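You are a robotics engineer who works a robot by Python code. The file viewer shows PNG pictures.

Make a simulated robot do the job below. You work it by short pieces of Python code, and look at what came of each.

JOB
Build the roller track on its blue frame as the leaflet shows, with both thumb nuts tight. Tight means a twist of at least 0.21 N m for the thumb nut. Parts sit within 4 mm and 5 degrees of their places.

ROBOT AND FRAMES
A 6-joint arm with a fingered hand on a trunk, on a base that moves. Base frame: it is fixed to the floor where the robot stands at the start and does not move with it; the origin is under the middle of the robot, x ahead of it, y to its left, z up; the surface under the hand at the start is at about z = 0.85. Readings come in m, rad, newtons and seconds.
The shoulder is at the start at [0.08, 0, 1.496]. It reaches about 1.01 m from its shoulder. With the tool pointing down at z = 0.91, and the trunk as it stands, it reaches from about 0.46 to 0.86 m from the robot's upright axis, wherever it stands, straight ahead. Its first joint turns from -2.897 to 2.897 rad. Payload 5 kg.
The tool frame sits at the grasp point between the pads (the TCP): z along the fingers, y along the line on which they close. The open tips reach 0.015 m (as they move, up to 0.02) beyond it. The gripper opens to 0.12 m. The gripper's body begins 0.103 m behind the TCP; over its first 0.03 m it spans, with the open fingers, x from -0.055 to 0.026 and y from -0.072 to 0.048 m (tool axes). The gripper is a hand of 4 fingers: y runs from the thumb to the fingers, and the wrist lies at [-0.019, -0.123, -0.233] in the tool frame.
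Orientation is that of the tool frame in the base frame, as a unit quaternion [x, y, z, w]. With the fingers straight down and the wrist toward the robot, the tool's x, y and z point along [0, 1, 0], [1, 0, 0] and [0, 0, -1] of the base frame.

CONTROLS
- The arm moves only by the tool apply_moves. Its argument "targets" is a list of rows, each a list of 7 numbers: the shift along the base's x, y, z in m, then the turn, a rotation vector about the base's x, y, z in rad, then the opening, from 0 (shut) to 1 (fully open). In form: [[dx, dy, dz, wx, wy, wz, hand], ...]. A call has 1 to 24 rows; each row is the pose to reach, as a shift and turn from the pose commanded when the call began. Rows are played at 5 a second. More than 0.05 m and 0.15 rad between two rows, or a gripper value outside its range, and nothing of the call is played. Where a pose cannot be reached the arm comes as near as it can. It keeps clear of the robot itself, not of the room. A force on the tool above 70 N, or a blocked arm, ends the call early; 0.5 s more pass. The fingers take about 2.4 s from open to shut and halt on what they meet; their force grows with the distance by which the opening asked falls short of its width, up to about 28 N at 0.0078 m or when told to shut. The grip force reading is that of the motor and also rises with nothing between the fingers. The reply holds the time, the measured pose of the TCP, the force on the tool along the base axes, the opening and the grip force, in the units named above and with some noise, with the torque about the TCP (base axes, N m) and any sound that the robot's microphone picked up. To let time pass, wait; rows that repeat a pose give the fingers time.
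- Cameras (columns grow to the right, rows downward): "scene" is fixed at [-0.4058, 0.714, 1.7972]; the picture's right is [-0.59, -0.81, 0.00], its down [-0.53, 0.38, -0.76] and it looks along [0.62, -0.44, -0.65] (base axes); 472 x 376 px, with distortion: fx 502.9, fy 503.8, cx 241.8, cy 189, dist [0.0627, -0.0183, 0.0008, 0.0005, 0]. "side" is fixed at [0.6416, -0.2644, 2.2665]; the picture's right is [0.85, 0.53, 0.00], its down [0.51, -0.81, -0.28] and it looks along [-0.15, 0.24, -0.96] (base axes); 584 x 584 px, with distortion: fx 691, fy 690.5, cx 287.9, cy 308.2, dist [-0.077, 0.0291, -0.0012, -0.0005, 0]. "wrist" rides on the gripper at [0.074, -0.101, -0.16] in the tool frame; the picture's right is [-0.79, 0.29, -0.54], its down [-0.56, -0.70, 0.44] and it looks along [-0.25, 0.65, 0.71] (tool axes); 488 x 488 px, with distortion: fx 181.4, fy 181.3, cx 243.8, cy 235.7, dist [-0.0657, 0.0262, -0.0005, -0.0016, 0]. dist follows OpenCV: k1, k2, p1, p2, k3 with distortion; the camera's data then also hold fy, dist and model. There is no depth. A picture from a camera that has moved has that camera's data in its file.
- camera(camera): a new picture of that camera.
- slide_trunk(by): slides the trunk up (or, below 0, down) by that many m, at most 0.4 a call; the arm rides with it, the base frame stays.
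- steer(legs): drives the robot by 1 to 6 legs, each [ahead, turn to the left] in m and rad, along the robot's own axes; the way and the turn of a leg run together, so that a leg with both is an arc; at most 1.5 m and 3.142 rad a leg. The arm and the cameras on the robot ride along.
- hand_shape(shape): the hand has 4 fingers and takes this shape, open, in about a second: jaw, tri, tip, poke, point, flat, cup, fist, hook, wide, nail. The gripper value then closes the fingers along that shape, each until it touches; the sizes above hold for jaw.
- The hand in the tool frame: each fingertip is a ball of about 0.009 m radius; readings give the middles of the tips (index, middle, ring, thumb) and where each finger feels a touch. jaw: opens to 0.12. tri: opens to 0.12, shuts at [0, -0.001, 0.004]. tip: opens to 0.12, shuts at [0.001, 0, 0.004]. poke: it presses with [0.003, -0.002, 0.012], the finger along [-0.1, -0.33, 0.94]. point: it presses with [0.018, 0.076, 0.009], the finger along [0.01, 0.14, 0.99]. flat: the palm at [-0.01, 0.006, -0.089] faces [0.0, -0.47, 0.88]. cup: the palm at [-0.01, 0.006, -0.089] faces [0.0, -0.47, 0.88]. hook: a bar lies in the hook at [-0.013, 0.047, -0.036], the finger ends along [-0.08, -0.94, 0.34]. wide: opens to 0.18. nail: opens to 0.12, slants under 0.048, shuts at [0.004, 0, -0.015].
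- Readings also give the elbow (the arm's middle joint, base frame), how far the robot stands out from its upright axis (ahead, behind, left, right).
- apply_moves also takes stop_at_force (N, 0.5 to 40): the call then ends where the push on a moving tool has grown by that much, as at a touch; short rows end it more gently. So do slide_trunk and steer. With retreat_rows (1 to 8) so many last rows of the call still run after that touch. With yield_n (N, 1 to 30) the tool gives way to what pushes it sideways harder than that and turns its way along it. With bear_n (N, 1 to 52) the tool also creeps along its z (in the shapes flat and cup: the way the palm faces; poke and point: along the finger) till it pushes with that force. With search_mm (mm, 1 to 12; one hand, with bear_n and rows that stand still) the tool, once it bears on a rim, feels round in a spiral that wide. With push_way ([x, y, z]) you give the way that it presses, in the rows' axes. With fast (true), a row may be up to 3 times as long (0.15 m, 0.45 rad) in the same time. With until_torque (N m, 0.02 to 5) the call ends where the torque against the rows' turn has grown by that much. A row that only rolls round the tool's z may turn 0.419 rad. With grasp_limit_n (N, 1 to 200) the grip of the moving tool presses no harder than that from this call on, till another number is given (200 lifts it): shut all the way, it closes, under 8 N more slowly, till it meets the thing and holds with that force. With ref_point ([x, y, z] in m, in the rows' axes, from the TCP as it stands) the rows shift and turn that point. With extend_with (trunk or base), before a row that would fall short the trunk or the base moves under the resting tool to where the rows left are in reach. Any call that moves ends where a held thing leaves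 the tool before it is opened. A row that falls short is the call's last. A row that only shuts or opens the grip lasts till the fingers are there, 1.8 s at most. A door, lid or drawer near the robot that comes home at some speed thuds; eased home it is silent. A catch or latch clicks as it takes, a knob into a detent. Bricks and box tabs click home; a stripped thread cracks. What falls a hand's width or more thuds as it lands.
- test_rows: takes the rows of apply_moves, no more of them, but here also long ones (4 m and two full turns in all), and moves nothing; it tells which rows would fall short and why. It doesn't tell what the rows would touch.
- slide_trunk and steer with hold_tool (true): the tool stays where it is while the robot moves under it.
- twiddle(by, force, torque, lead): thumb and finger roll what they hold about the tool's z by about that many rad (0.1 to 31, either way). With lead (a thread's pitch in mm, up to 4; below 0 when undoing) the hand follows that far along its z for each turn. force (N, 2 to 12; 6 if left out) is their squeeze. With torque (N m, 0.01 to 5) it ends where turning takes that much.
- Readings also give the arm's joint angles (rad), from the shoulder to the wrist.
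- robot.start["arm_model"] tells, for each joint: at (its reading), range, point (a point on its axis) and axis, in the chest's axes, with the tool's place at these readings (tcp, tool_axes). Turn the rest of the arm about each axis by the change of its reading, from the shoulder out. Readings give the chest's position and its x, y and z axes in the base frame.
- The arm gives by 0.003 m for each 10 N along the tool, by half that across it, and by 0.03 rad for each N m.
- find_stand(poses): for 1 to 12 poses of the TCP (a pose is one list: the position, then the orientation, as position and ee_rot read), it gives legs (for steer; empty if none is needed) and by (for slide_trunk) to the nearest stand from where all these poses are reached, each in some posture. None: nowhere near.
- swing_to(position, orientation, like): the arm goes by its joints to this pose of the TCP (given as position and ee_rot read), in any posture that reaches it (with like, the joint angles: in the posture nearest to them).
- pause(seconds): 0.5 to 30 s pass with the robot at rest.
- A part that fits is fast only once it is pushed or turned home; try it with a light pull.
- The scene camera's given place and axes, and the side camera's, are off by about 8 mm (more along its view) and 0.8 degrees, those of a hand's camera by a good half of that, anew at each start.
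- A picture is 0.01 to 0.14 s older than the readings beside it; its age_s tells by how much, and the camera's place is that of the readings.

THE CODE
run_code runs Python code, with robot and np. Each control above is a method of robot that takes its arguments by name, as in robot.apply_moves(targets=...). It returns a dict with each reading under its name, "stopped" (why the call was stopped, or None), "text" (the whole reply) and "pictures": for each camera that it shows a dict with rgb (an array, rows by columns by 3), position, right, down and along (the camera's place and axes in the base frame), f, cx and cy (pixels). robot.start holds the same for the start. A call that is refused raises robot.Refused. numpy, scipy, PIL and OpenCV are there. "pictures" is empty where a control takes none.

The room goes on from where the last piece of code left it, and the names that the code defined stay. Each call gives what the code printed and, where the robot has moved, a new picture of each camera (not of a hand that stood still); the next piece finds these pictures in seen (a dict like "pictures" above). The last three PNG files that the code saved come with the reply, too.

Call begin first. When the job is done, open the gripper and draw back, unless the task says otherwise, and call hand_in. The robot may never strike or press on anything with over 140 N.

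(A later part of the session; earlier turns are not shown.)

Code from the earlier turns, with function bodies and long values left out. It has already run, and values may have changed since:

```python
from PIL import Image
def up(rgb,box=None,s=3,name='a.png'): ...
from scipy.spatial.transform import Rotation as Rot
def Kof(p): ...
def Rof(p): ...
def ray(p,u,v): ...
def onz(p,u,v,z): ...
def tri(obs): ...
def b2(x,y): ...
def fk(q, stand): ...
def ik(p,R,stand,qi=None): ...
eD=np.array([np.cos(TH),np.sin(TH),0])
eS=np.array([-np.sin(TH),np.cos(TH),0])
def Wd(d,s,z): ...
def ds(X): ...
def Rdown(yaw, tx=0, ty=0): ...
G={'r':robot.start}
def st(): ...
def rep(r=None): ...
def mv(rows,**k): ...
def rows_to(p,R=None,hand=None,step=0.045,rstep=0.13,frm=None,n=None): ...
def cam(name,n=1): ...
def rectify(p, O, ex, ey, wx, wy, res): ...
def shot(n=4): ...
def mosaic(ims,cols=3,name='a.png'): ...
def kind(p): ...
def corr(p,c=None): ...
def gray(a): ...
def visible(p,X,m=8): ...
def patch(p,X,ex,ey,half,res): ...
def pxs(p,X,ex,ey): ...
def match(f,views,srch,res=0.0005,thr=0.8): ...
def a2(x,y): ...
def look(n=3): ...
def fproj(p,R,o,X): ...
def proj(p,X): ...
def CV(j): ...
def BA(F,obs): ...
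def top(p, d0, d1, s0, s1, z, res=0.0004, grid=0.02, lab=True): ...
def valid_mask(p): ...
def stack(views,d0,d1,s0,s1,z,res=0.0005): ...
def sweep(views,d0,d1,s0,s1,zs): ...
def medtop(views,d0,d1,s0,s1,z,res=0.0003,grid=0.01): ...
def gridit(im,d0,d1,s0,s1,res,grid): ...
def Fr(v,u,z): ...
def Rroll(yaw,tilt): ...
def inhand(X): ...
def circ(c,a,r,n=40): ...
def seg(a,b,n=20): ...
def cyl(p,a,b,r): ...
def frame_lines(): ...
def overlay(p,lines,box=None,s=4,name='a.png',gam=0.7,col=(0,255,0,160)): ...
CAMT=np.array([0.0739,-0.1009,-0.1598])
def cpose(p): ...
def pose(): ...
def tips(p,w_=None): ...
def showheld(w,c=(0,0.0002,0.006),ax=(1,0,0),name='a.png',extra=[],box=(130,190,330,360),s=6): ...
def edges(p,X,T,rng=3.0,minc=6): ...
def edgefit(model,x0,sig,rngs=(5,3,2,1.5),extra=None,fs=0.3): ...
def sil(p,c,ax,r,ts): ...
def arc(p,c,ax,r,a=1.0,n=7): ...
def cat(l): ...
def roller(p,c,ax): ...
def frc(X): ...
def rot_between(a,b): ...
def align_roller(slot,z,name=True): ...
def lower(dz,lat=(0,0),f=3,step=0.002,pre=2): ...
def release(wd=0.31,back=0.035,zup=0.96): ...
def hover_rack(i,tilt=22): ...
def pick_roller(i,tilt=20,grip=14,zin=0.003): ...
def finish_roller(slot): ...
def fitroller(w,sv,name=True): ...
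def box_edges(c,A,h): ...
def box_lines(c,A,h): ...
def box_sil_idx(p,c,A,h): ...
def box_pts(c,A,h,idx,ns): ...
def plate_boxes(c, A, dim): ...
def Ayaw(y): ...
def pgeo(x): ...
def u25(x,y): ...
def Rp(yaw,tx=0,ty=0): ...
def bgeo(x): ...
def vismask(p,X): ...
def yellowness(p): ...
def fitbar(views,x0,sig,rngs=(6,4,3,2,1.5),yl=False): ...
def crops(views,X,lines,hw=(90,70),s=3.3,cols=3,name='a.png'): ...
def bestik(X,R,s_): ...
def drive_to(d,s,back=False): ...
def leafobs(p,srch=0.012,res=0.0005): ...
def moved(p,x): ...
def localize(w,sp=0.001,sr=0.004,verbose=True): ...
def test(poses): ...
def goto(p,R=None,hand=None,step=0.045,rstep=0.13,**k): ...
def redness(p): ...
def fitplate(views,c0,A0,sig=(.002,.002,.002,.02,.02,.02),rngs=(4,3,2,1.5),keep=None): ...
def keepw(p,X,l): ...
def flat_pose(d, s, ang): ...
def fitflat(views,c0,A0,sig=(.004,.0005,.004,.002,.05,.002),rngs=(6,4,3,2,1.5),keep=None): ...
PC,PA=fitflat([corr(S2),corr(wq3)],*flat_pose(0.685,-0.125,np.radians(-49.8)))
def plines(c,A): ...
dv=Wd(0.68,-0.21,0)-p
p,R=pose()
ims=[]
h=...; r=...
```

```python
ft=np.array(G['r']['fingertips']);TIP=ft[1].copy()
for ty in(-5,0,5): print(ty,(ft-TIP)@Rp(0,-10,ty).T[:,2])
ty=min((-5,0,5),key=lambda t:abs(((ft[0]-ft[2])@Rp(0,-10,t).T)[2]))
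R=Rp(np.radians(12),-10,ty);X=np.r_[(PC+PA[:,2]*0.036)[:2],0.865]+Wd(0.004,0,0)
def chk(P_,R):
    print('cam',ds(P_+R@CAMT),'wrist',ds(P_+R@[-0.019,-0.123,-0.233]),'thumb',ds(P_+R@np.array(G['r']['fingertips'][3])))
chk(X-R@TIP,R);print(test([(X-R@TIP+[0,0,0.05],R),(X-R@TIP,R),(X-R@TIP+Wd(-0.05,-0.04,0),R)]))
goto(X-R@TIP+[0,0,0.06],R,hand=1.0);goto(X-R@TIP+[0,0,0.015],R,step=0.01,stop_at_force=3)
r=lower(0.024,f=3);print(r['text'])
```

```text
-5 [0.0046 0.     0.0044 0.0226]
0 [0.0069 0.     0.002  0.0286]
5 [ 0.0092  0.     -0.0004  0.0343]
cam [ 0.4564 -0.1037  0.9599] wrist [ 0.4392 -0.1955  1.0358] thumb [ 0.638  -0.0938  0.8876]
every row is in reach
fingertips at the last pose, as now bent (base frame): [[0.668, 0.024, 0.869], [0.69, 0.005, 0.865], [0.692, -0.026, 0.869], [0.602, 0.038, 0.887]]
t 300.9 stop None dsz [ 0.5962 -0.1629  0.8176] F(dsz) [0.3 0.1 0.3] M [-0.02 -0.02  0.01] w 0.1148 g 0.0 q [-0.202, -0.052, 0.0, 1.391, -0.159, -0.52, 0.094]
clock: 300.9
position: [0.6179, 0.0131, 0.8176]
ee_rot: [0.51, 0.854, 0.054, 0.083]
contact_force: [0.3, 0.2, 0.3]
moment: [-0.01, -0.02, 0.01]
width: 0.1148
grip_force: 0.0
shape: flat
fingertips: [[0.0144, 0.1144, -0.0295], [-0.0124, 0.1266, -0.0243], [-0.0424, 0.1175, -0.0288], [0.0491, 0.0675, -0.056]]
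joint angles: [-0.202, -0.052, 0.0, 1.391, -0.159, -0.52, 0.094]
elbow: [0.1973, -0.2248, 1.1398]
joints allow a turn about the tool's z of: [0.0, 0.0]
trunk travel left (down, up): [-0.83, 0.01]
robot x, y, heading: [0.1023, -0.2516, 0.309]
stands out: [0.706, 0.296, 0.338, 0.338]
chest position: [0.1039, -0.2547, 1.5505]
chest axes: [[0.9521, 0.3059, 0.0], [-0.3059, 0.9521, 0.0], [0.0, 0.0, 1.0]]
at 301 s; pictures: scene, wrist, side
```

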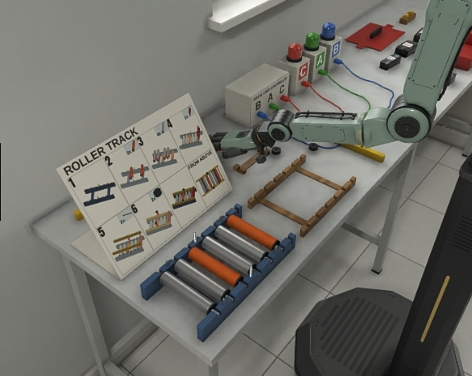

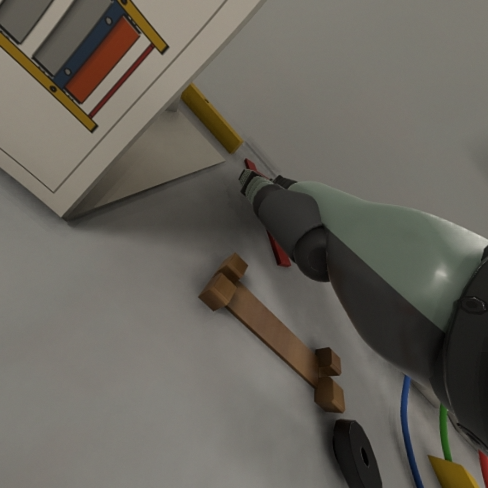

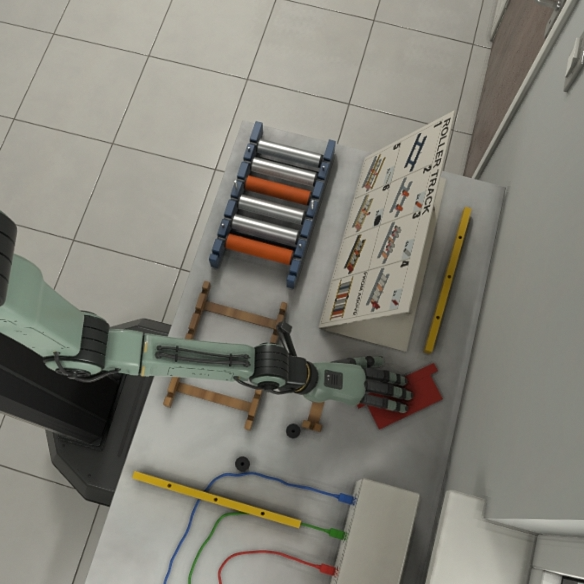

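```python
def tipsw():
    P_,R=pose();return ds(P_+np.array(G['r']['fingertips'])@R.T)
print(tipsw())
r=lower(0.008,f=4,step=0.001);print(r['text']);print(tipsw())
```

```text
[[ 0.699  -0.1245  0.865 ]
 [ 0.7169 -0.1483  0.8644]
 [ 0.7132 -0.1793  0.8698]
 [ 0.642  -0.099   0.8797]]
t 303.1 stop stopped in row 8: the force on the tool changed by as much as was asked; the commanded pose now lies on the row's line, as far along as the tool got dsz [ 0.5977 -0.162   0.8151] F(dsz) [-0.1 -0.5  1.7] M [-0.03 -0.26  0.03] w 0.0001 g 0.0 q [-0.204, -0.054, 0.0, 1.374, -0.178, -0.487, 0.11]
clock: 303.1
position: [0.6191, 0.0144, 0.8151]
ee_rot: [0.51, 0.854, 0.06, 0.088]
contact_force: [0.0, -0.5, 1.7]
moment: [0.05, -0.26, 0.03]
width: 0.0001
grip_force: 0.0
shape: flat
fingertips: [[0.0155, 0.1161, -0.0303], [-0.0142, 0.1274, -0.024], [-0.0424, 0.1175, -0.0288], [0.0491, 0.0675, -0.056]]
touch: [-, [-0.013, 0.1259, -0.0155], -, -]
joint angles: [-0.204, -0.054, 0.0, 1.374, -0.178, -0.487, 0.11]
elbow: [0.1973, -0.2248, 1.1398]
joints allow a turn about the tool's z of: [0.0, 0.0]
trunk travel left (down, up): [-0.83, 0.01]
robot x, y, heading: [0.1023, -0.2516, 0.309]
stands out: [0.706, 0.296, 0.338, 0.338]
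chest position: [0.1037, -0.2548, 1.5505]
chest axes: [[0.9521, 0.3059, 0.0001], [-0.3059, 0.9521, 0.0], [-0.0001, 0.0, 1.0]]
stopped in row 8: the force on the tool changed by as much as was asked; the commanded pose now lies on the row's line, as far along as the tool got
[[ 0.7    -0.1223  0.8644]
 [ 0.718  -0.1492  0.8631]
 [ 0.713  -0.1786  0.8684]
 [ 0.6416 -0.0984  0.8772]]
at 303 s; pictures: scene, wrist, side
```

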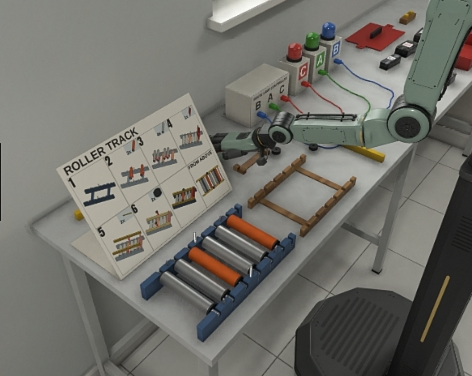

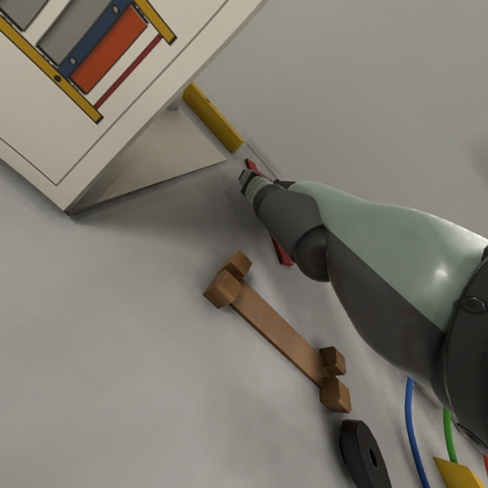

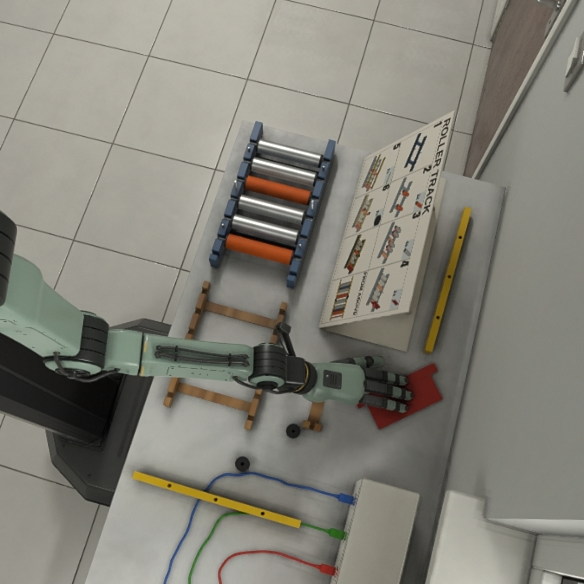

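```python
dv=Wd(-0.04,-0.045,0)
r=mv([[0,0,0,0,0,0,1]]*4+[np.r_[dv*(i+1)/14,0,0,0,1] for i in range(14)],bear_n=5,push_way=[0,0,-1]);print(r['text']);print(tipsw())
Image.fromarray(top(corr(cam('side',2)),0.48,0.86,-0.42,0.02,0.855)).save('b.png')
```

```text
clock: 307.2
position: [0.5939, -0.0396, 0.8139]
ee_rot: [0.508, 0.854, 0.063, 0.089]
contact_force: [0.7, 1.4, 5.2]
moment: [0.21, -0.54, 0.12]
width: 0.1151
grip_force: 0.0
shape: flat
fingertips: [[0.0152, 0.1149, -0.0292], [-0.0143, 0.127, -0.0228], [-0.0424, 0.1175, -0.0288], [0.0491, 0.0675, -0.056]]
touch: [[0.0168, 0.1136, -0.0225], [-0.0133, 0.1257, -0.0171], -, -]
joint angles: [-0.082, -0.166, 0.0, 1.475, 0.03, -0.459, -0.155]
elbow: [0.156, -0.2401, 1.143]
joints allow a turn about the tool's z of: [0.0, 0.0]
trunk travel left (down, up): [-0.83, 0.01]
robot x, y, heading: [0.1023, -0.2516, 0.309]
stands out: [0.666, 0.296, 0.338, 0.338]
chest position: [0.1033, -0.2549, 1.5505]
chest axes: [[0.9521, 0.3059, 0.0004], [-0.3059, 0.9521, 0.0], [-0.0004, -0.0001, 1.0]]
[[ 0.6604 -0.1664  0.8632]
 [ 0.6792 -0.1929  0.8619]
 [ 0.6744 -0.2221  0.8684]
 [ 0.6026 -0.1422  0.8769]]
at 307 s; pictures: scene, wrist, side, b.png
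```

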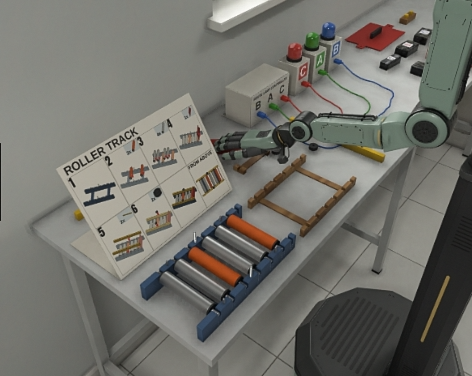

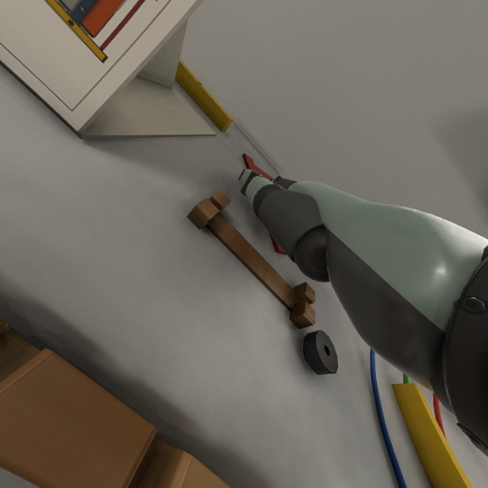

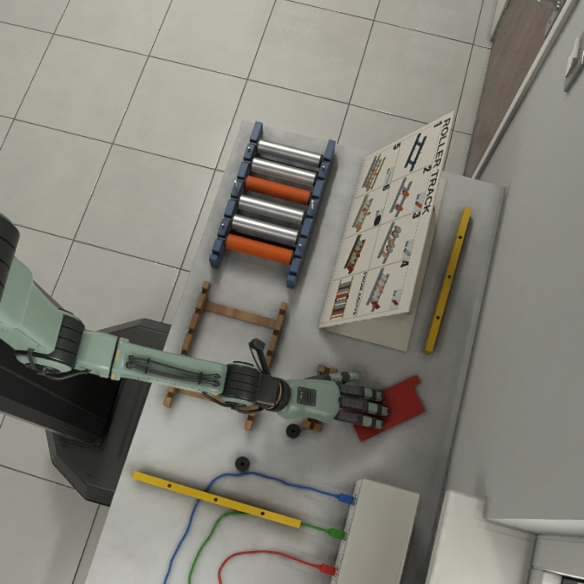

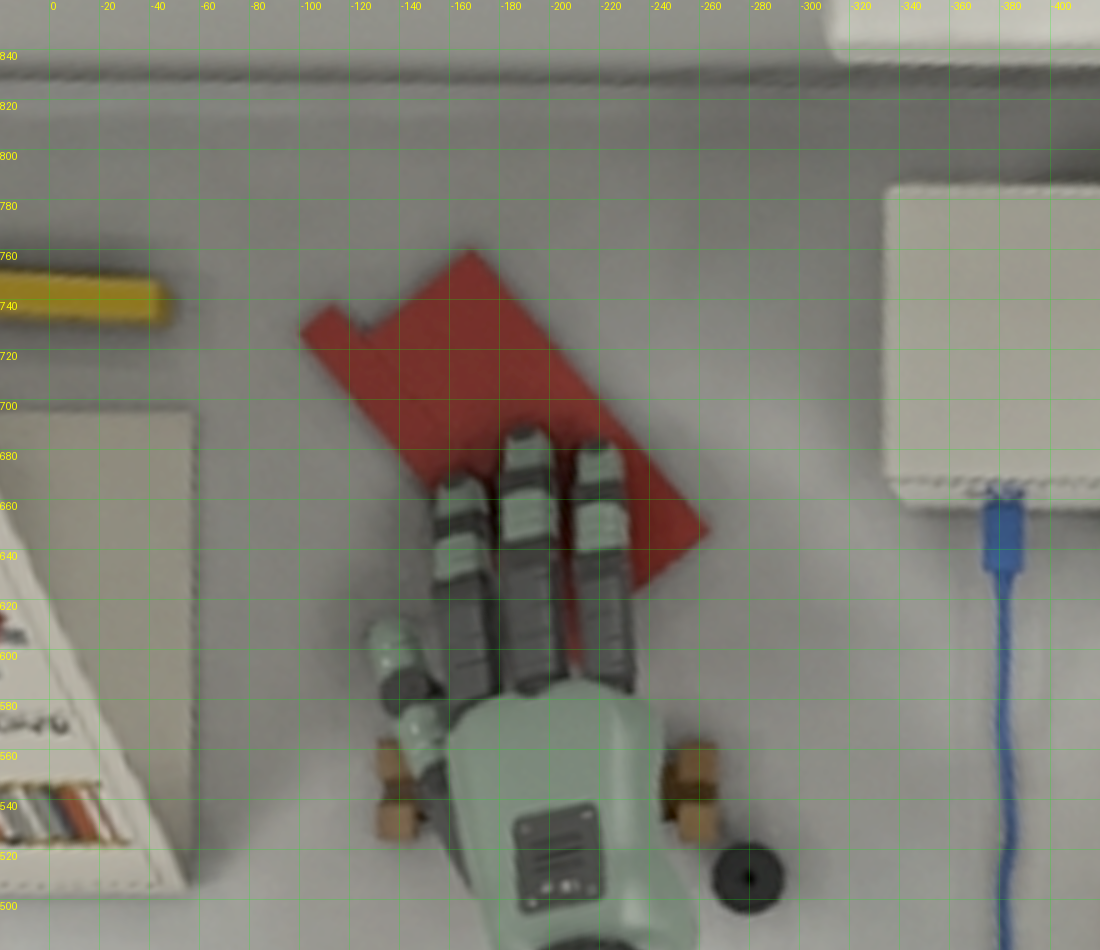

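```python
P_,R=pose();ft=np.array(G['r']['fingertips']);ref=R@(ft[0]+ft[1])/2
r=mv([[0,0,0,0,0,0.55*(i+1)/16,1] for i in range(16)],bear_n=6,push_way=[0,0,-1],ref_point=ref.tolist());print(r['text']);print(tipsw())
Image.fromarray(top(corr(cam('side',2)),0.48,0.86,-0.42,0.02,0.855)).save('b.png')
```

```text
clock: 311.1
position: [0.638, -0.0832, 0.8129]
ee_rot: [0.262, 0.959, 0.086, 0.07]
contact_force: [0.9, -0.6, 6.0]
moment: [0.63, -0.36, -0.14]
width: 0.0
grip_force: 0.1
shape: flat
fingertips: [[0.0152, 0.1149, -0.0306], [-0.0136, 0.1268, -0.0242], [-0.0424, 0.1175, -0.0288], [0.0491, 0.0675, -0.056]]
touch: [[0.0163, 0.1134, -0.0216], [-0.0123, 0.125, -0.0163], -, -]
joint angles: [0.304, 0.042, 0.0, 1.255, 0.869, -0.922, -1.473]
elbow: [0.2352, -0.2308, 1.1446]
joints allow a turn about the tool's z of: [0.524, -2.094]
trunk travel left (down, up): [-0.83, 0.01]
robot x, y, heading: [0.1023, -0.2516, 0.309]
stands out: [0.682, 0.296, 0.338, 0.338]
chest position: [0.102, -0.2548, 1.5505]
chest axes: [[0.9521, 0.3059, 0.0007], [-0.3059, 0.9521, 0.0], [-0.0006, -0.0002, 1.0]]
[[ 0.6533 -0.1744  0.8637]
 [ 0.6825 -0.1872  0.8623]
 [ 0.6942 -0.215   0.8674]
 [ 0.5916 -0.1832  0.876 ]]
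at 311 s; pictures: scene, wrist, side, b.png
```

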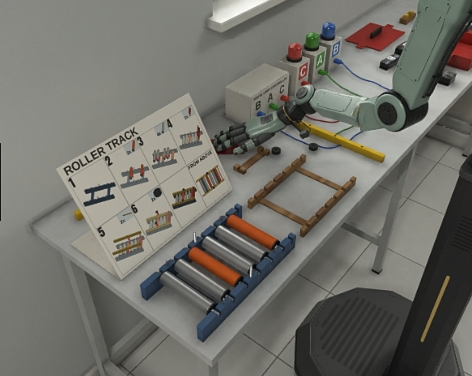

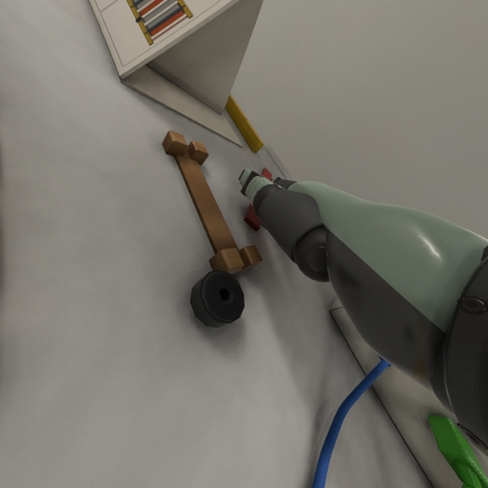

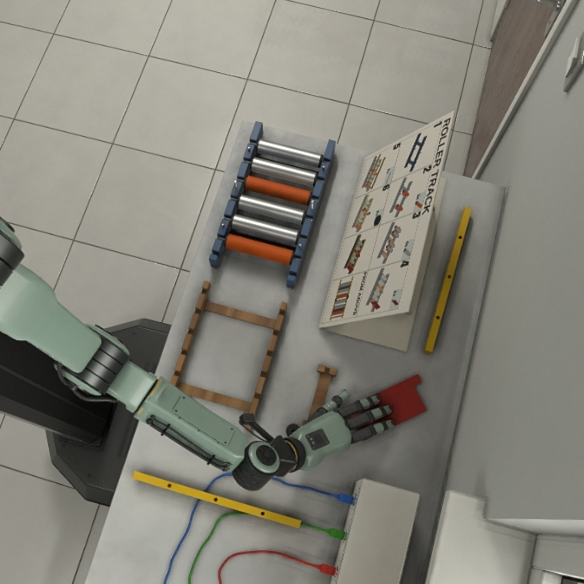

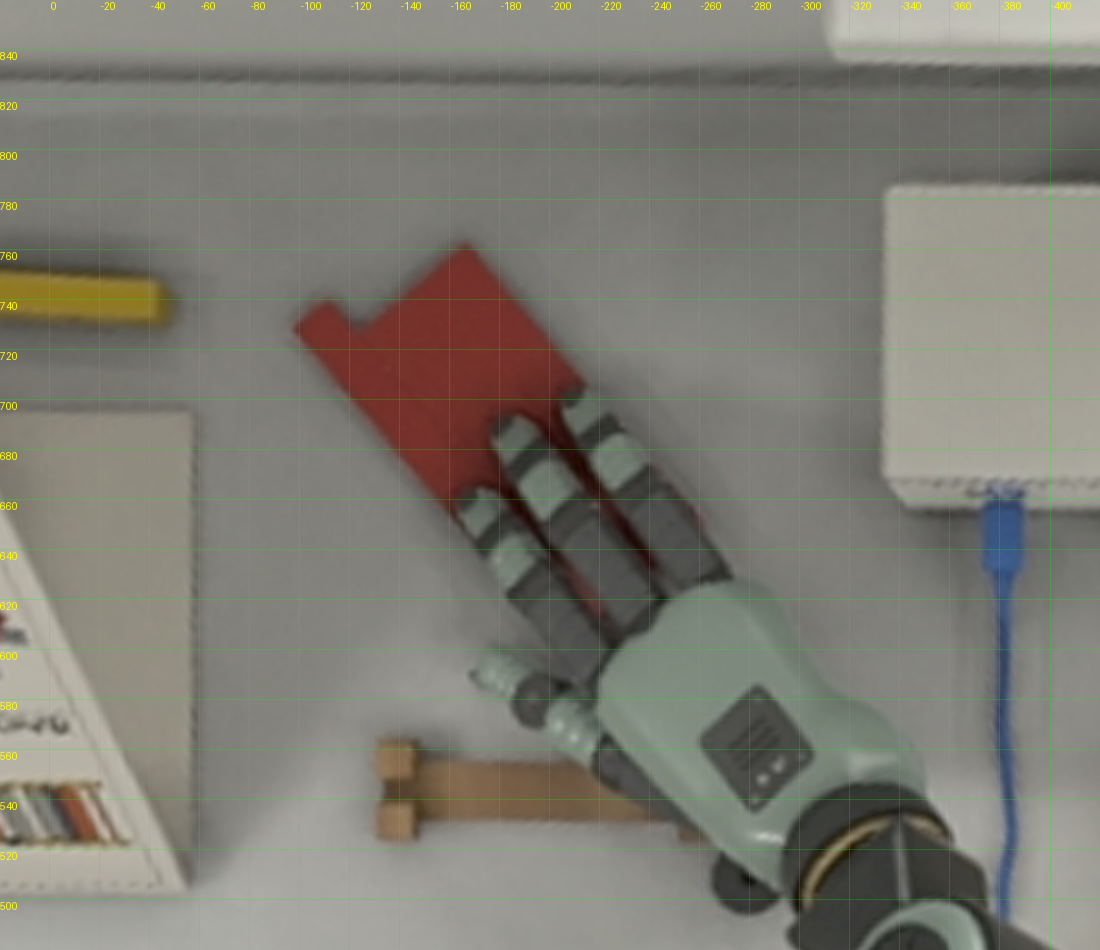

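```python
p,R=pose();goto(p+[0,0,0.10],None,step=0.02)
r=robot.hand_shape(shape='poke');G['r']=r;G['hand']=1.0
goto(Wd(0.66,-0.22,0.96),Rp(0.2,-12));rep();print(G['r']['fingertips'])
w=look(2);PC,PA=fitflat([corr(w)],*flat_pose(0.658,-0.156,np.radians(-49.7)))
overlay(corr(w),plines(PC,PA)+tips(corr(w),w),(100,120,360,380),4,'a.png');
```

```text
t 314.9 stop None dsz [ 0.66   -0.2207  0.9608] F(dsz) [-0.2 -0.4 -0.5] M [ 0.   -0.03 -0.02] w 0.0002 g 0.1 q [0.024, 0.03, 0.0, 1.71, 0.188, -0.906, -0.243]
[[0.0044, 0.0008, 0.0044], [-0.0122, -0.0043, -0.055], [-0.0334, -0.0081, -0.0642], [0.0082, -0.0036, -0.0493]]
plate dx [ 0.0002 -0.0014 -0.0006  0.0009  0.0062  0.0305] res 0.17
plate dx [ 0.     -0.0001  0.      0.0008  0.0001  0.0002] res 0.15
bottom mid [ 0.6578 -0.1554  0.8519] up deg -49.33789282512269
at 315 s; pictures: scene, wrist, side, a.png
```

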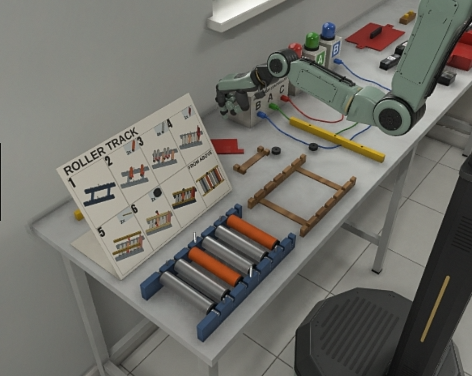

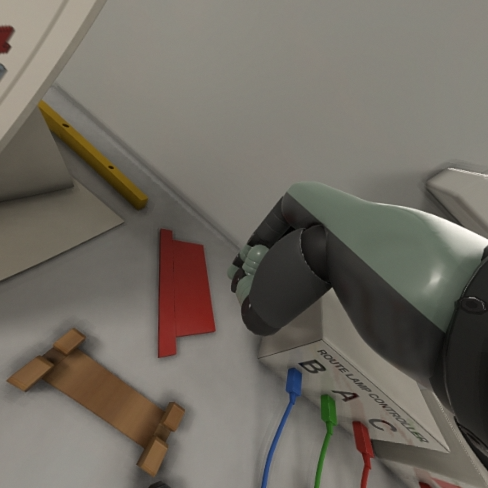

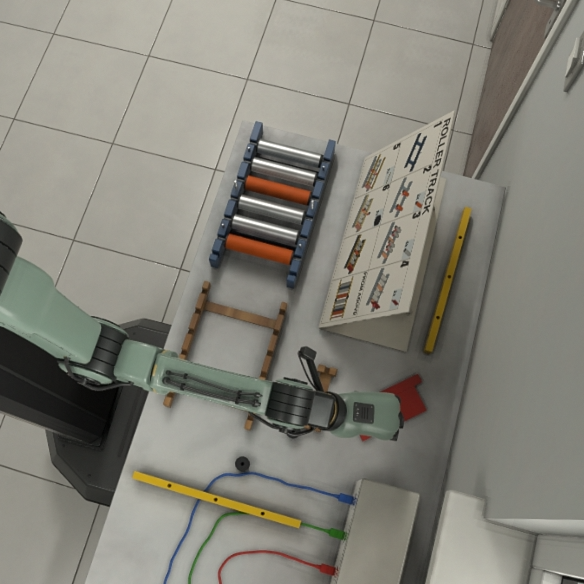

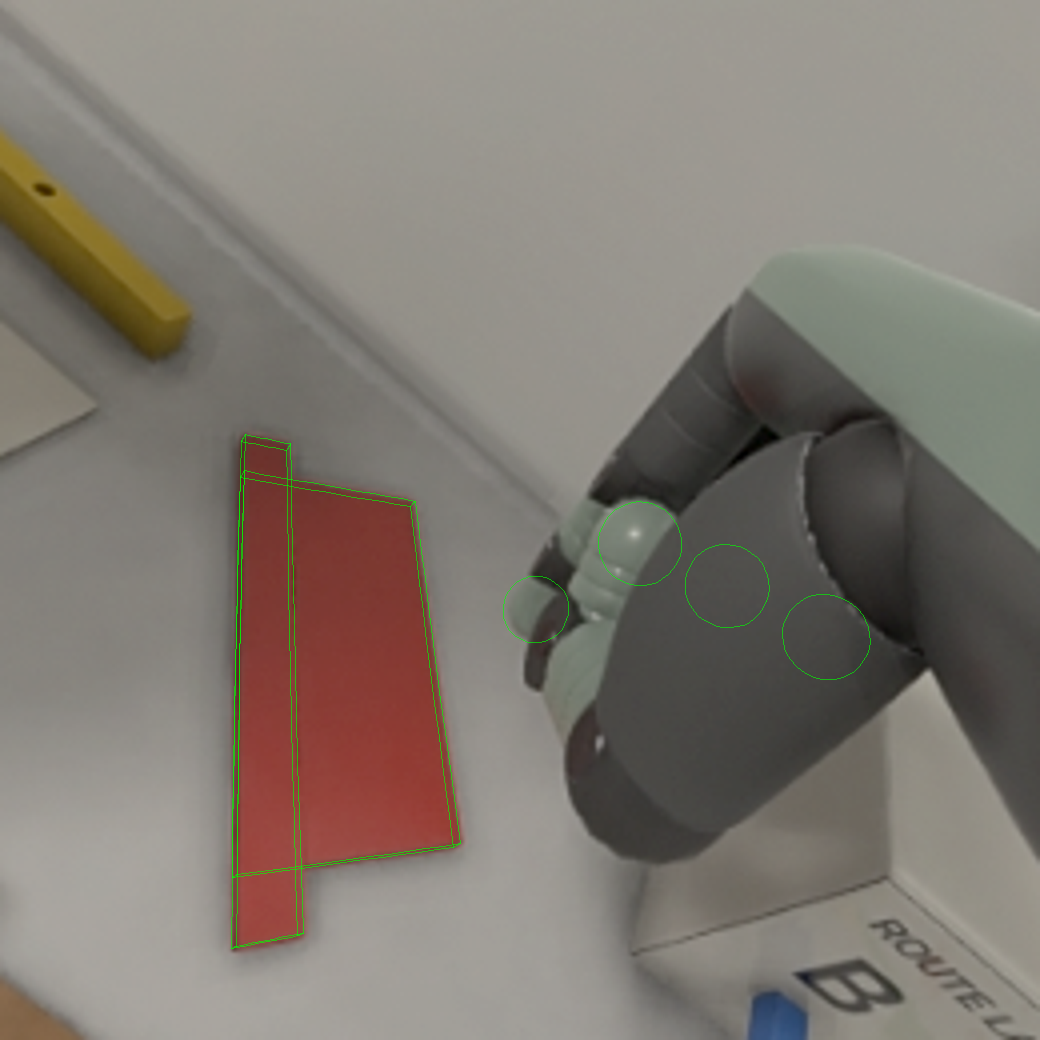

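```python
TIP=np.array(G['r']['fingertips'][0]);al=PA[:,0]*np.sign(PA[:,0]@eD);upv=PA[:,2]
X=PC+al*0.057+upv*0.092;X[2]=0.86;print(ds(X))
R=Rp(np.radians(12),-12);chk(X-R@TIP,R)
goto(X-R@TIP+[0,0,0.05],R,step=0.03);goto(X-R@TIP+[0,0,0.012],R,step=0.008,stop_at_force=3)
r=lower(0.018,f=2.5,step=0.0015);print(r.get('touch'),tipsw()[0])
mv([[0,0,0.0008,0,0,0,1]])
P_,R=pose();t0=P_+R@TIP;O=Wd(0.651,-0.212,t0[2])
rows=[]
for i in range(18):
    f=(i+1)/18;t=O+Rot.from_euler('z',np.radians(33)*f).apply(t0-O)+Wd(-0.004,0,0)*f
    rows.append(np.r_[t-t0,0,0,np.radians(15)*f,1])
r=mv(rows,ref_point=(R@TIP).tolist(),stop_at_force=5);rep();print(r.get('touch'),tipsw()[0])
Image.fromarray(top(corr(cam('side',2)),0.48,0.86,-0.42,0.02,0.855)).save('b.png')
```

```text
[ 0.761  -0.1881  0.86  ]
cam [ 0.6158 -0.1479  0.9995] wrist [ 0.5991 -0.2464  1.0665] thumb [ 0.7451 -0.1876  0.9116]
t 323.0 stop stopped in row 12: the force on the tool changed by as much as was asked; the commanded pose now lies on the row's line, as far along as the tool got dsz [ 0.7602 -0.193   0.8628] F(dsz) [-0.1 -0.1  0.9] M [ 0.05 -0.01 -0.01] w 0.0002 g 0.0 q [-0.03, 0.335, 0.0, 1.011, 0.243, -0.513, -0.323]
[[0.0071, 0.005, 0.0143], None, None, None] [ 0.7618 -0.1868  0.8569]
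t 327.3 stop None dsz [ 0.7263 -0.1363  0.8636] F(dsz) [0.4 1.2 0.1] M [-0.01  0.03 -0.02] w 0.0002 g 0.0 q [-0.07, 0.291, 0.0, 1.079, 0.492, -0.613, -0.67]
[[0.0085, 0.0012, 0.0094], None, None, None] [ 0.7257 -0.131   0.8579]
at 327 s; pictures: scene, wrist, side, b.png
```

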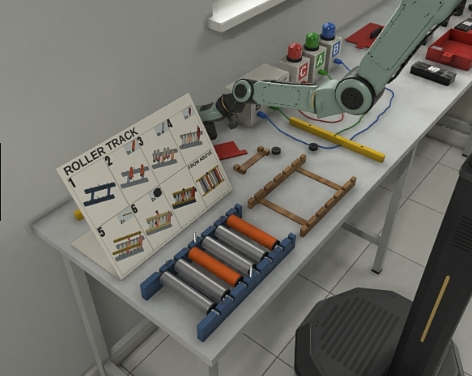

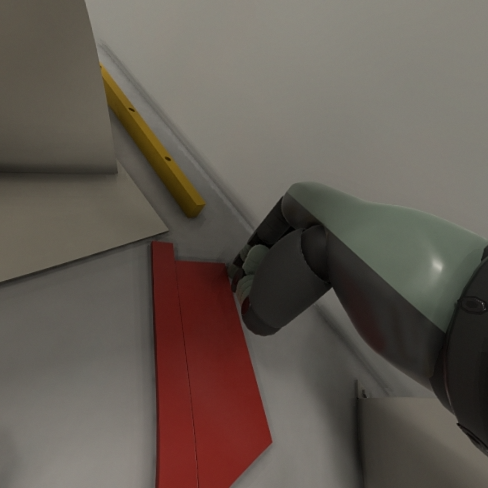

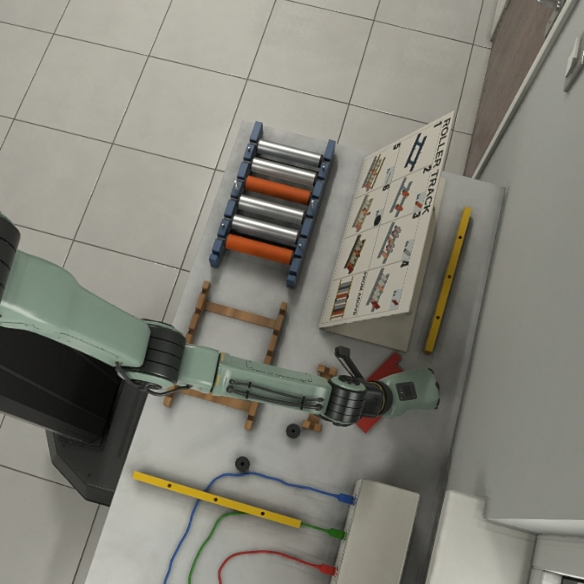

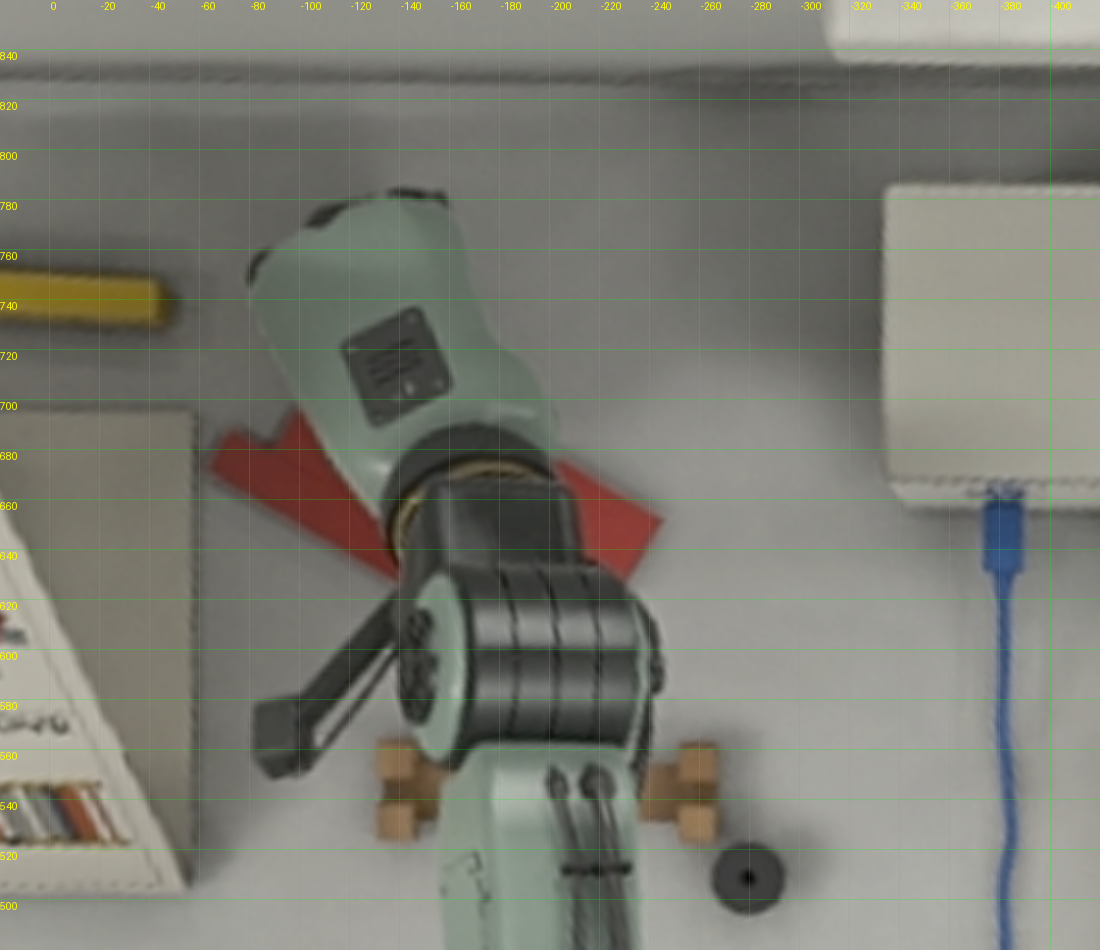

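```python
def survey(d,s,ang):
    global PC,PA
    w=look(2);PC,PA=fitflat([corr(w)],*flat_pose(d,s,np.radians(ang)),rngs=(12,8,4,3,2,1.5),sig=(.008,.0005,.008,.002,.1,.002))
    overlay(corr(w),plines(PC,PA)+tips(corr(w),w),(60,120,360,420),3.3,'a.png')
    al=PA[:,0]*np.sign(PA[:,0]@eS);return al,PA[:,2]
p,R=pose();goto(p+Wd(0.003,-0.003,0.0));goto(p+[0,0,0.05],None,step=0.02);goto(Wd(0.64,-0.23,0.96),Rp(0.2,-10))
al,upv=survey(0.627,-0.143,-31)
```

```text
plate dx [-0.0025  0.0037 -0.0046  0.0459  0.0115  0.0003] res 0.06
plate dx [-0.      0.     -0.      0.0001  0.0001  0.0003] res 0.06
bottom mid [ 0.6218 -0.1428  0.8572] up deg -30.333142671438512
at 331 s; pictures: scene, wrist, side, a.png
```

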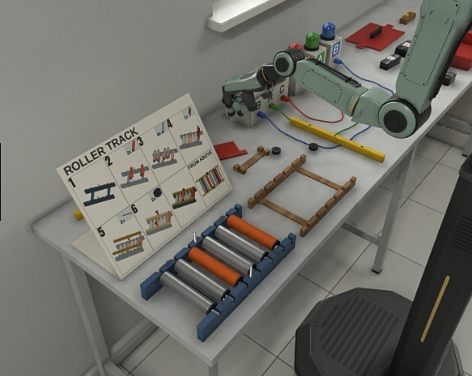

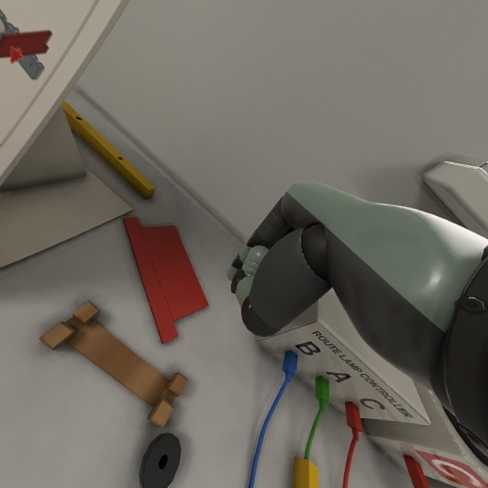

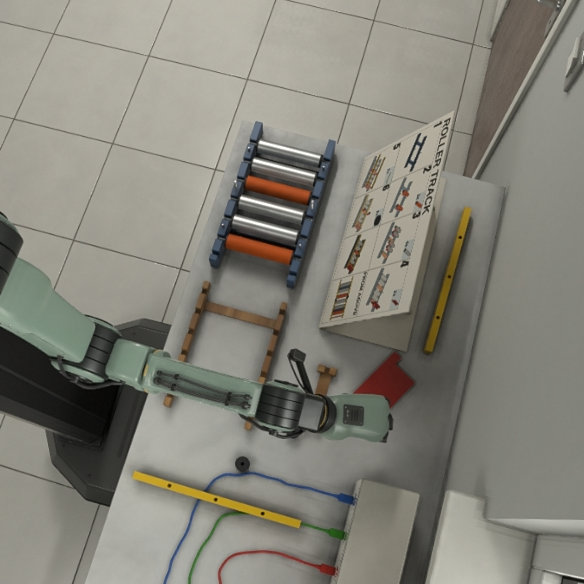

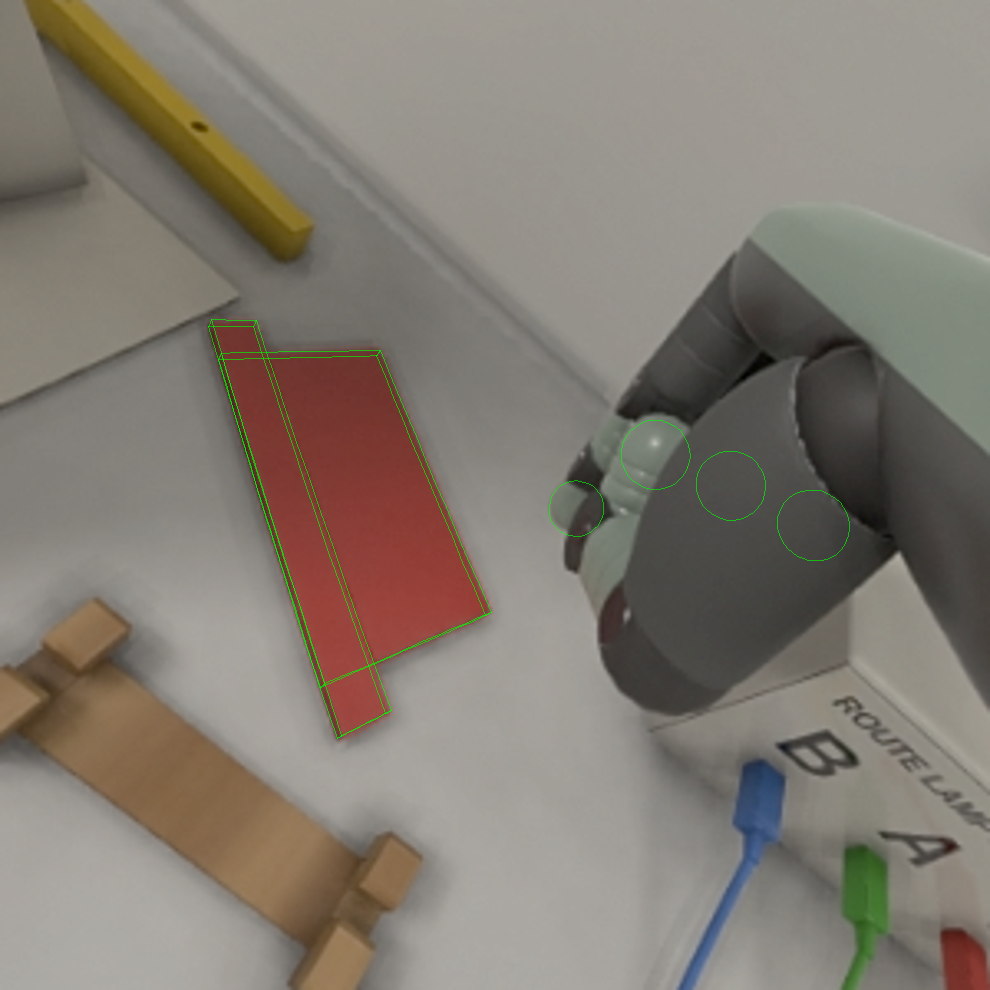

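```python
def simpush(bm,ang,way,fl=(0.082,0.028),c=0.068,n=40):
    # returns list of (bottom mid, angle)
    def fr(a): return np.array([-np.sin(a),np.cos(a)]),np.array([np.cos(a),np.sin(a)])
    a=ang;al_,up_=fr(a);com=np.array(bm)+up_*0.036;out=[];f=np.array(bm)+al_*fl[0]+up_*fl[1]
    for w_ in way:
        v=(np.array(w_)-f)/n
        for i in range(n):
            r=f-com;M=np.array([[c*c+r[1]**2,-r[0]*r[1]],[-r[0]*r[1],c*c+r[0]**2]])/c**2
            vc=np.linalg.solve(M,v);a+=(r[0]*vc[1]-r[1]*vc[0])/c**2;com=com+vc;f=f+v
        al_,up_=fr(a);b=com-up_*0.036;out.append((b.round(3),round(np.degrees(a),1),'A',(b+al_*.093).round(3),'B',(b-al_*.093).round(3),'Fdir',np.array([vc@al_,vc@up_])/np.linalg.norm(vc)))
    return out
for way in ([(0.665,-0.092),(0.635,-0.102),(0.61,-0.117)],[(0.66,-0.095),(0.625,-0.10),(0.605,-0.117)]):
    for o in simpush((0.625,-0.142),np.radians(-30.3),way): print(o)
    print()
```

```text
(array([ 0.609, -0.158]), np.float64(-21.4), 'A', array([ 0.643, -0.072]), 'B', array([ 0.575, -0.245]), 'Fdir', array([-0.8747, -0.4847]))
(array([ 0.593, -0.178]), np.float64(-9.9), 'A', array([ 0.609, -0.086]), 'B', array([ 0.577, -0.27 ]), 'Fdir', array([-0.7854, -0.619 ]))
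(array([ 0.583, -0.199]), np.float64(0.5), 'A', array([ 0.582, -0.106]), 'B', array([ 0.583, -0.292]), 'Fdir', array([-0.8152, -0.5792]))

(array([ 0.606, -0.163]), np.float64(-19.8), 'A', array([ 0.637, -0.075]), 'B', array([ 0.574, -0.25 ]), 'Fdir', array([-0.8861, -0.4634]))
(array([ 0.589, -0.179]), np.float64(-5.7), 'A', array([ 0.598, -0.086]), 'B', array([ 0.58 , -0.271]), 'Fdir', array([-0.4351, -0.9004]))
(array([ 0.581, -0.2  ]), np.float64(3.0), 'A', array([ 0.576, -0.108]), 'B', array([ 0.586, -0.293]), 'Fdir', array([-0.8865, -0.4628]))
at 331 s; pictures: none, as the robot has not moved
```

```python
TIP=np.array(G['r']['fingertips'][0]);X=Wd(0.698,-0.084,0.86)
R=Rp(np.radians(40),-8);chk(X-R@TIP,R)
goto(X-R@TIP+[0,0,0.05],R,step=0.03);goto(X-R@TIP+[0,0,0.012],R,step=0.008,stop_at_force=3)
r=lower(0.018,f=2.5,step=0.0015);print(r.get('touch'),tipsw()[0])
if tipsw()[0][2]<0.862:
    mv([[0,0,0.0008,0,0,0,1]])
    t0=tipsw()[0];pts=[t0[:2],(0.665,-0.092),(0.635,-0.102),(0.61,-0.117)];rows=[]
    for a,b in zip(pts[:-1],pts[1:]):
        for i in range(7):
            t=np.array(a)+(np.array(b)-a)*(i+1)/7-t0[:2];rows.append(np.r_[Wd(*t,0),0,0,0,1])
    r=mv(rows,stop_at_force=4);rep();print(r.get('touch'),tipsw()[0])
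Image.fromarray(top(corr(cam('side',2)),0.48,0.86,-0.42,0.02,0.855)).save('b.png')
```

```text
cam [ 0.5603 -0.1078  1.0069] wrist [ 0.5954 -0.1996  1.0763] thumb [ 0.6871 -0.0872  0.9095]
t 337.3 stop stopped in row 11: the force on the tool changed by as much as was asked; the commanded pose now lies on the row's line, as far along as the tool got dsz [ 0.6998 -0.0876  0.8621] F(dsz) [ 0.6 -0.3  1.4] M [ 0.01 -0.   -0.03] w 0.0002 g 0.0 q [-0.122, 0.323, 0.0, 1.063, 0.567, -0.766, -0.848]
[[0.0066, 0.005, 0.0135], None, None, None] [ 0.7    -0.0822  0.8593]
t 342.5 stop None dsz [ 0.6108 -0.1213  0.8639] F(dsz) [0.9 0.9 2.1] M [ 0.02 -0.04 -0.03] w 0.0002 g 0.1 q [-0.07, 0.065, 0.0, 1.414, 0.557, -0.871, -0.841]
[[0.005, 0.0013, 0.0107], None, None, None] [ 0.6089 -0.1161  0.8593]
at 343 s; pictures: scene, wrist, side, b.png
```

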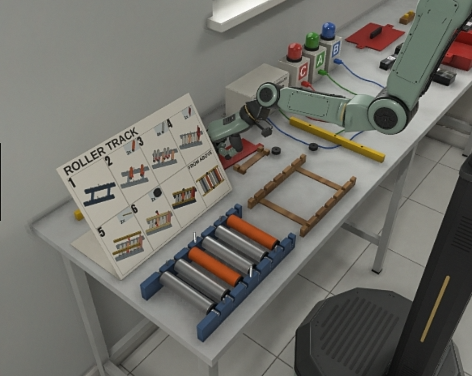

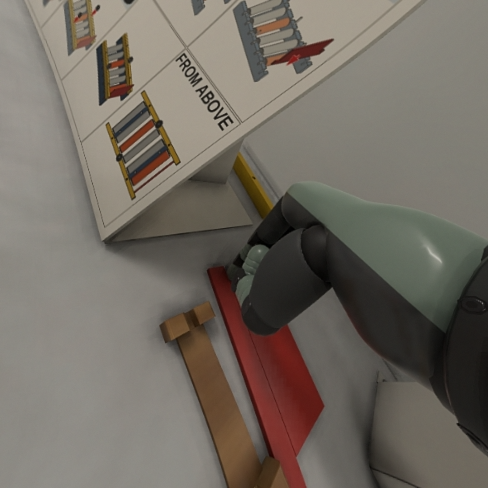

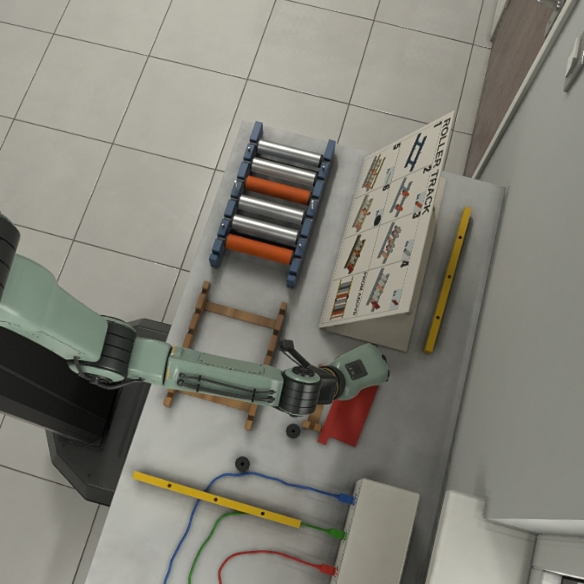

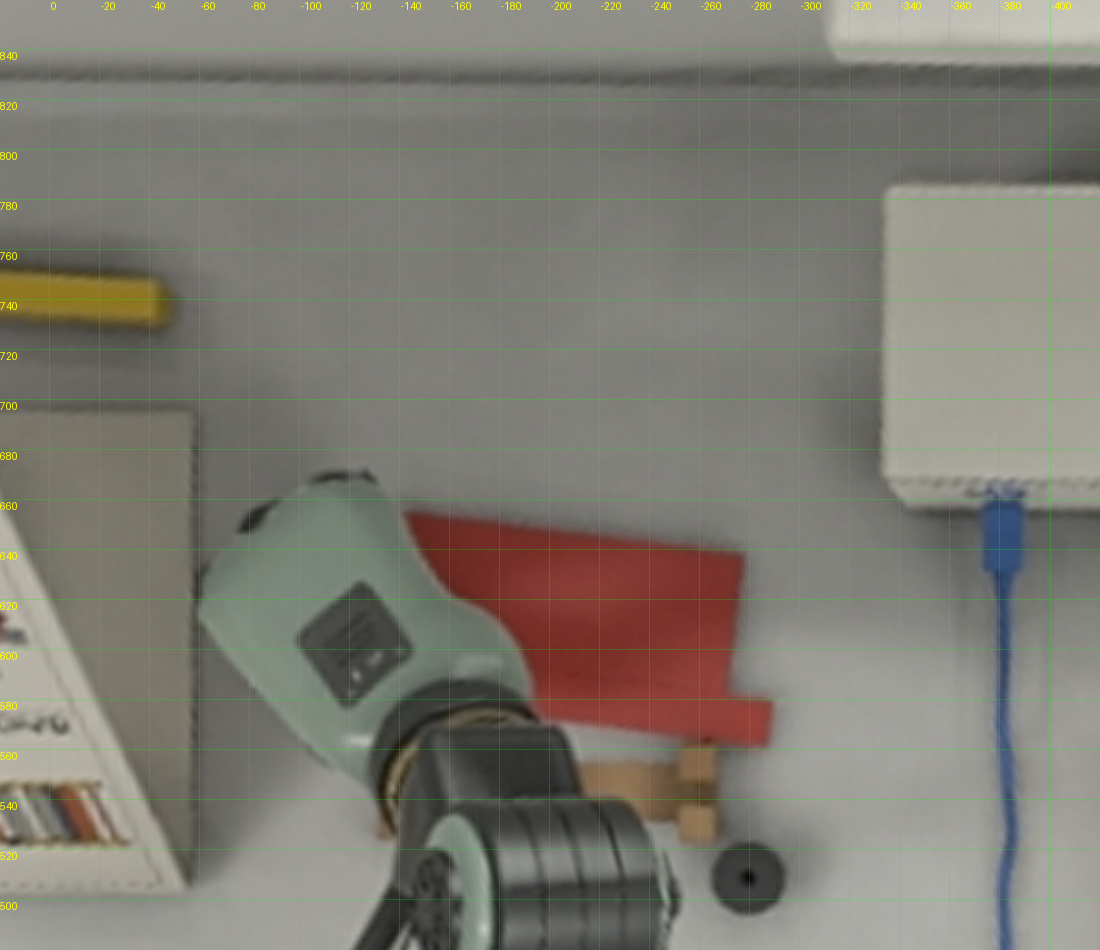

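```python
p,R=pose();goto(p+Wd(0.003,0.003,0.0));goto(p+Wd(0.003,0.0,0.04),None,step=0.015);goto(Wd(0.61,-0.21,0.96),Rp(0.1,0))
al,upv=survey(0.573,-0.198,-7)
r=robot.hand_shape(shape='tri');G['r']=r;G['hand']=1.0
r=mv([[0,0,0,0,0,0,0.33]]*3);ft=np.array(r['fingertips']);FM=(ft[0]+ft[1])/2;print(ft)
R=Rp(0,45);X=Wd(0.668,-0.199,0.86);chk(X-R@FM,R)
print(ik(X-R@FM,R,st(),r['joint angles']));print(test([(X-R@FM+[0,0,0.06],R),(X-R@FM,R),(Wd(0.566,-0.199,0.935)-Rp(0,-17)@FM,Rp(0,-17))]))
```

```text
plate dx [ 0.0056 -0.0028 -0.0008  0.0003 -0.0039 -0.0001] res 0.08
plate dx [ 0.     -0.0001  0.      0.0003 -0.0002 -0.0001] res 0.07
bottom mid [ 0.5729 -0.1924  0.8506] up deg -7.236367758325873
[[ 0.0116  0.0289  0.0051]
 [-0.0108  0.029   0.0034]
 [-0.0334 -0.0081 -0.0642]
 [-0.0001 -0.0297  0.0027]]
cam [ 0.6922 -0.1255  1.0678] wrist [ 0.7283 -0.2184  1.1352] thumb [ 0.6276 -0.1995  0.9026]
(array([-0.0623,  0.8262,  0.    ,  0.3426,  0.0119, -1.3082,  0.0795]), np.float64(2.915334302489929e-12), np.float64(0.30771001729983677))
would fall short: row 3 (row 3: the arm would meet the robot's body; short by 0.005 m and 0.035 rad; the last pose is in reach with the trunk moved by -0.15 m; with extend_with the robot looks for a place from which the rows are in reach)
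fingertips at the last pose, as now bent (base frame): [[0.596, -0.02, 0.935], [0.602, -0.042, 0.936], [0.555, -0.079, 0.991], [0.545, -0.047, 0.919]]
at 350 s; pictures: scene, wrist, side, a.png
```

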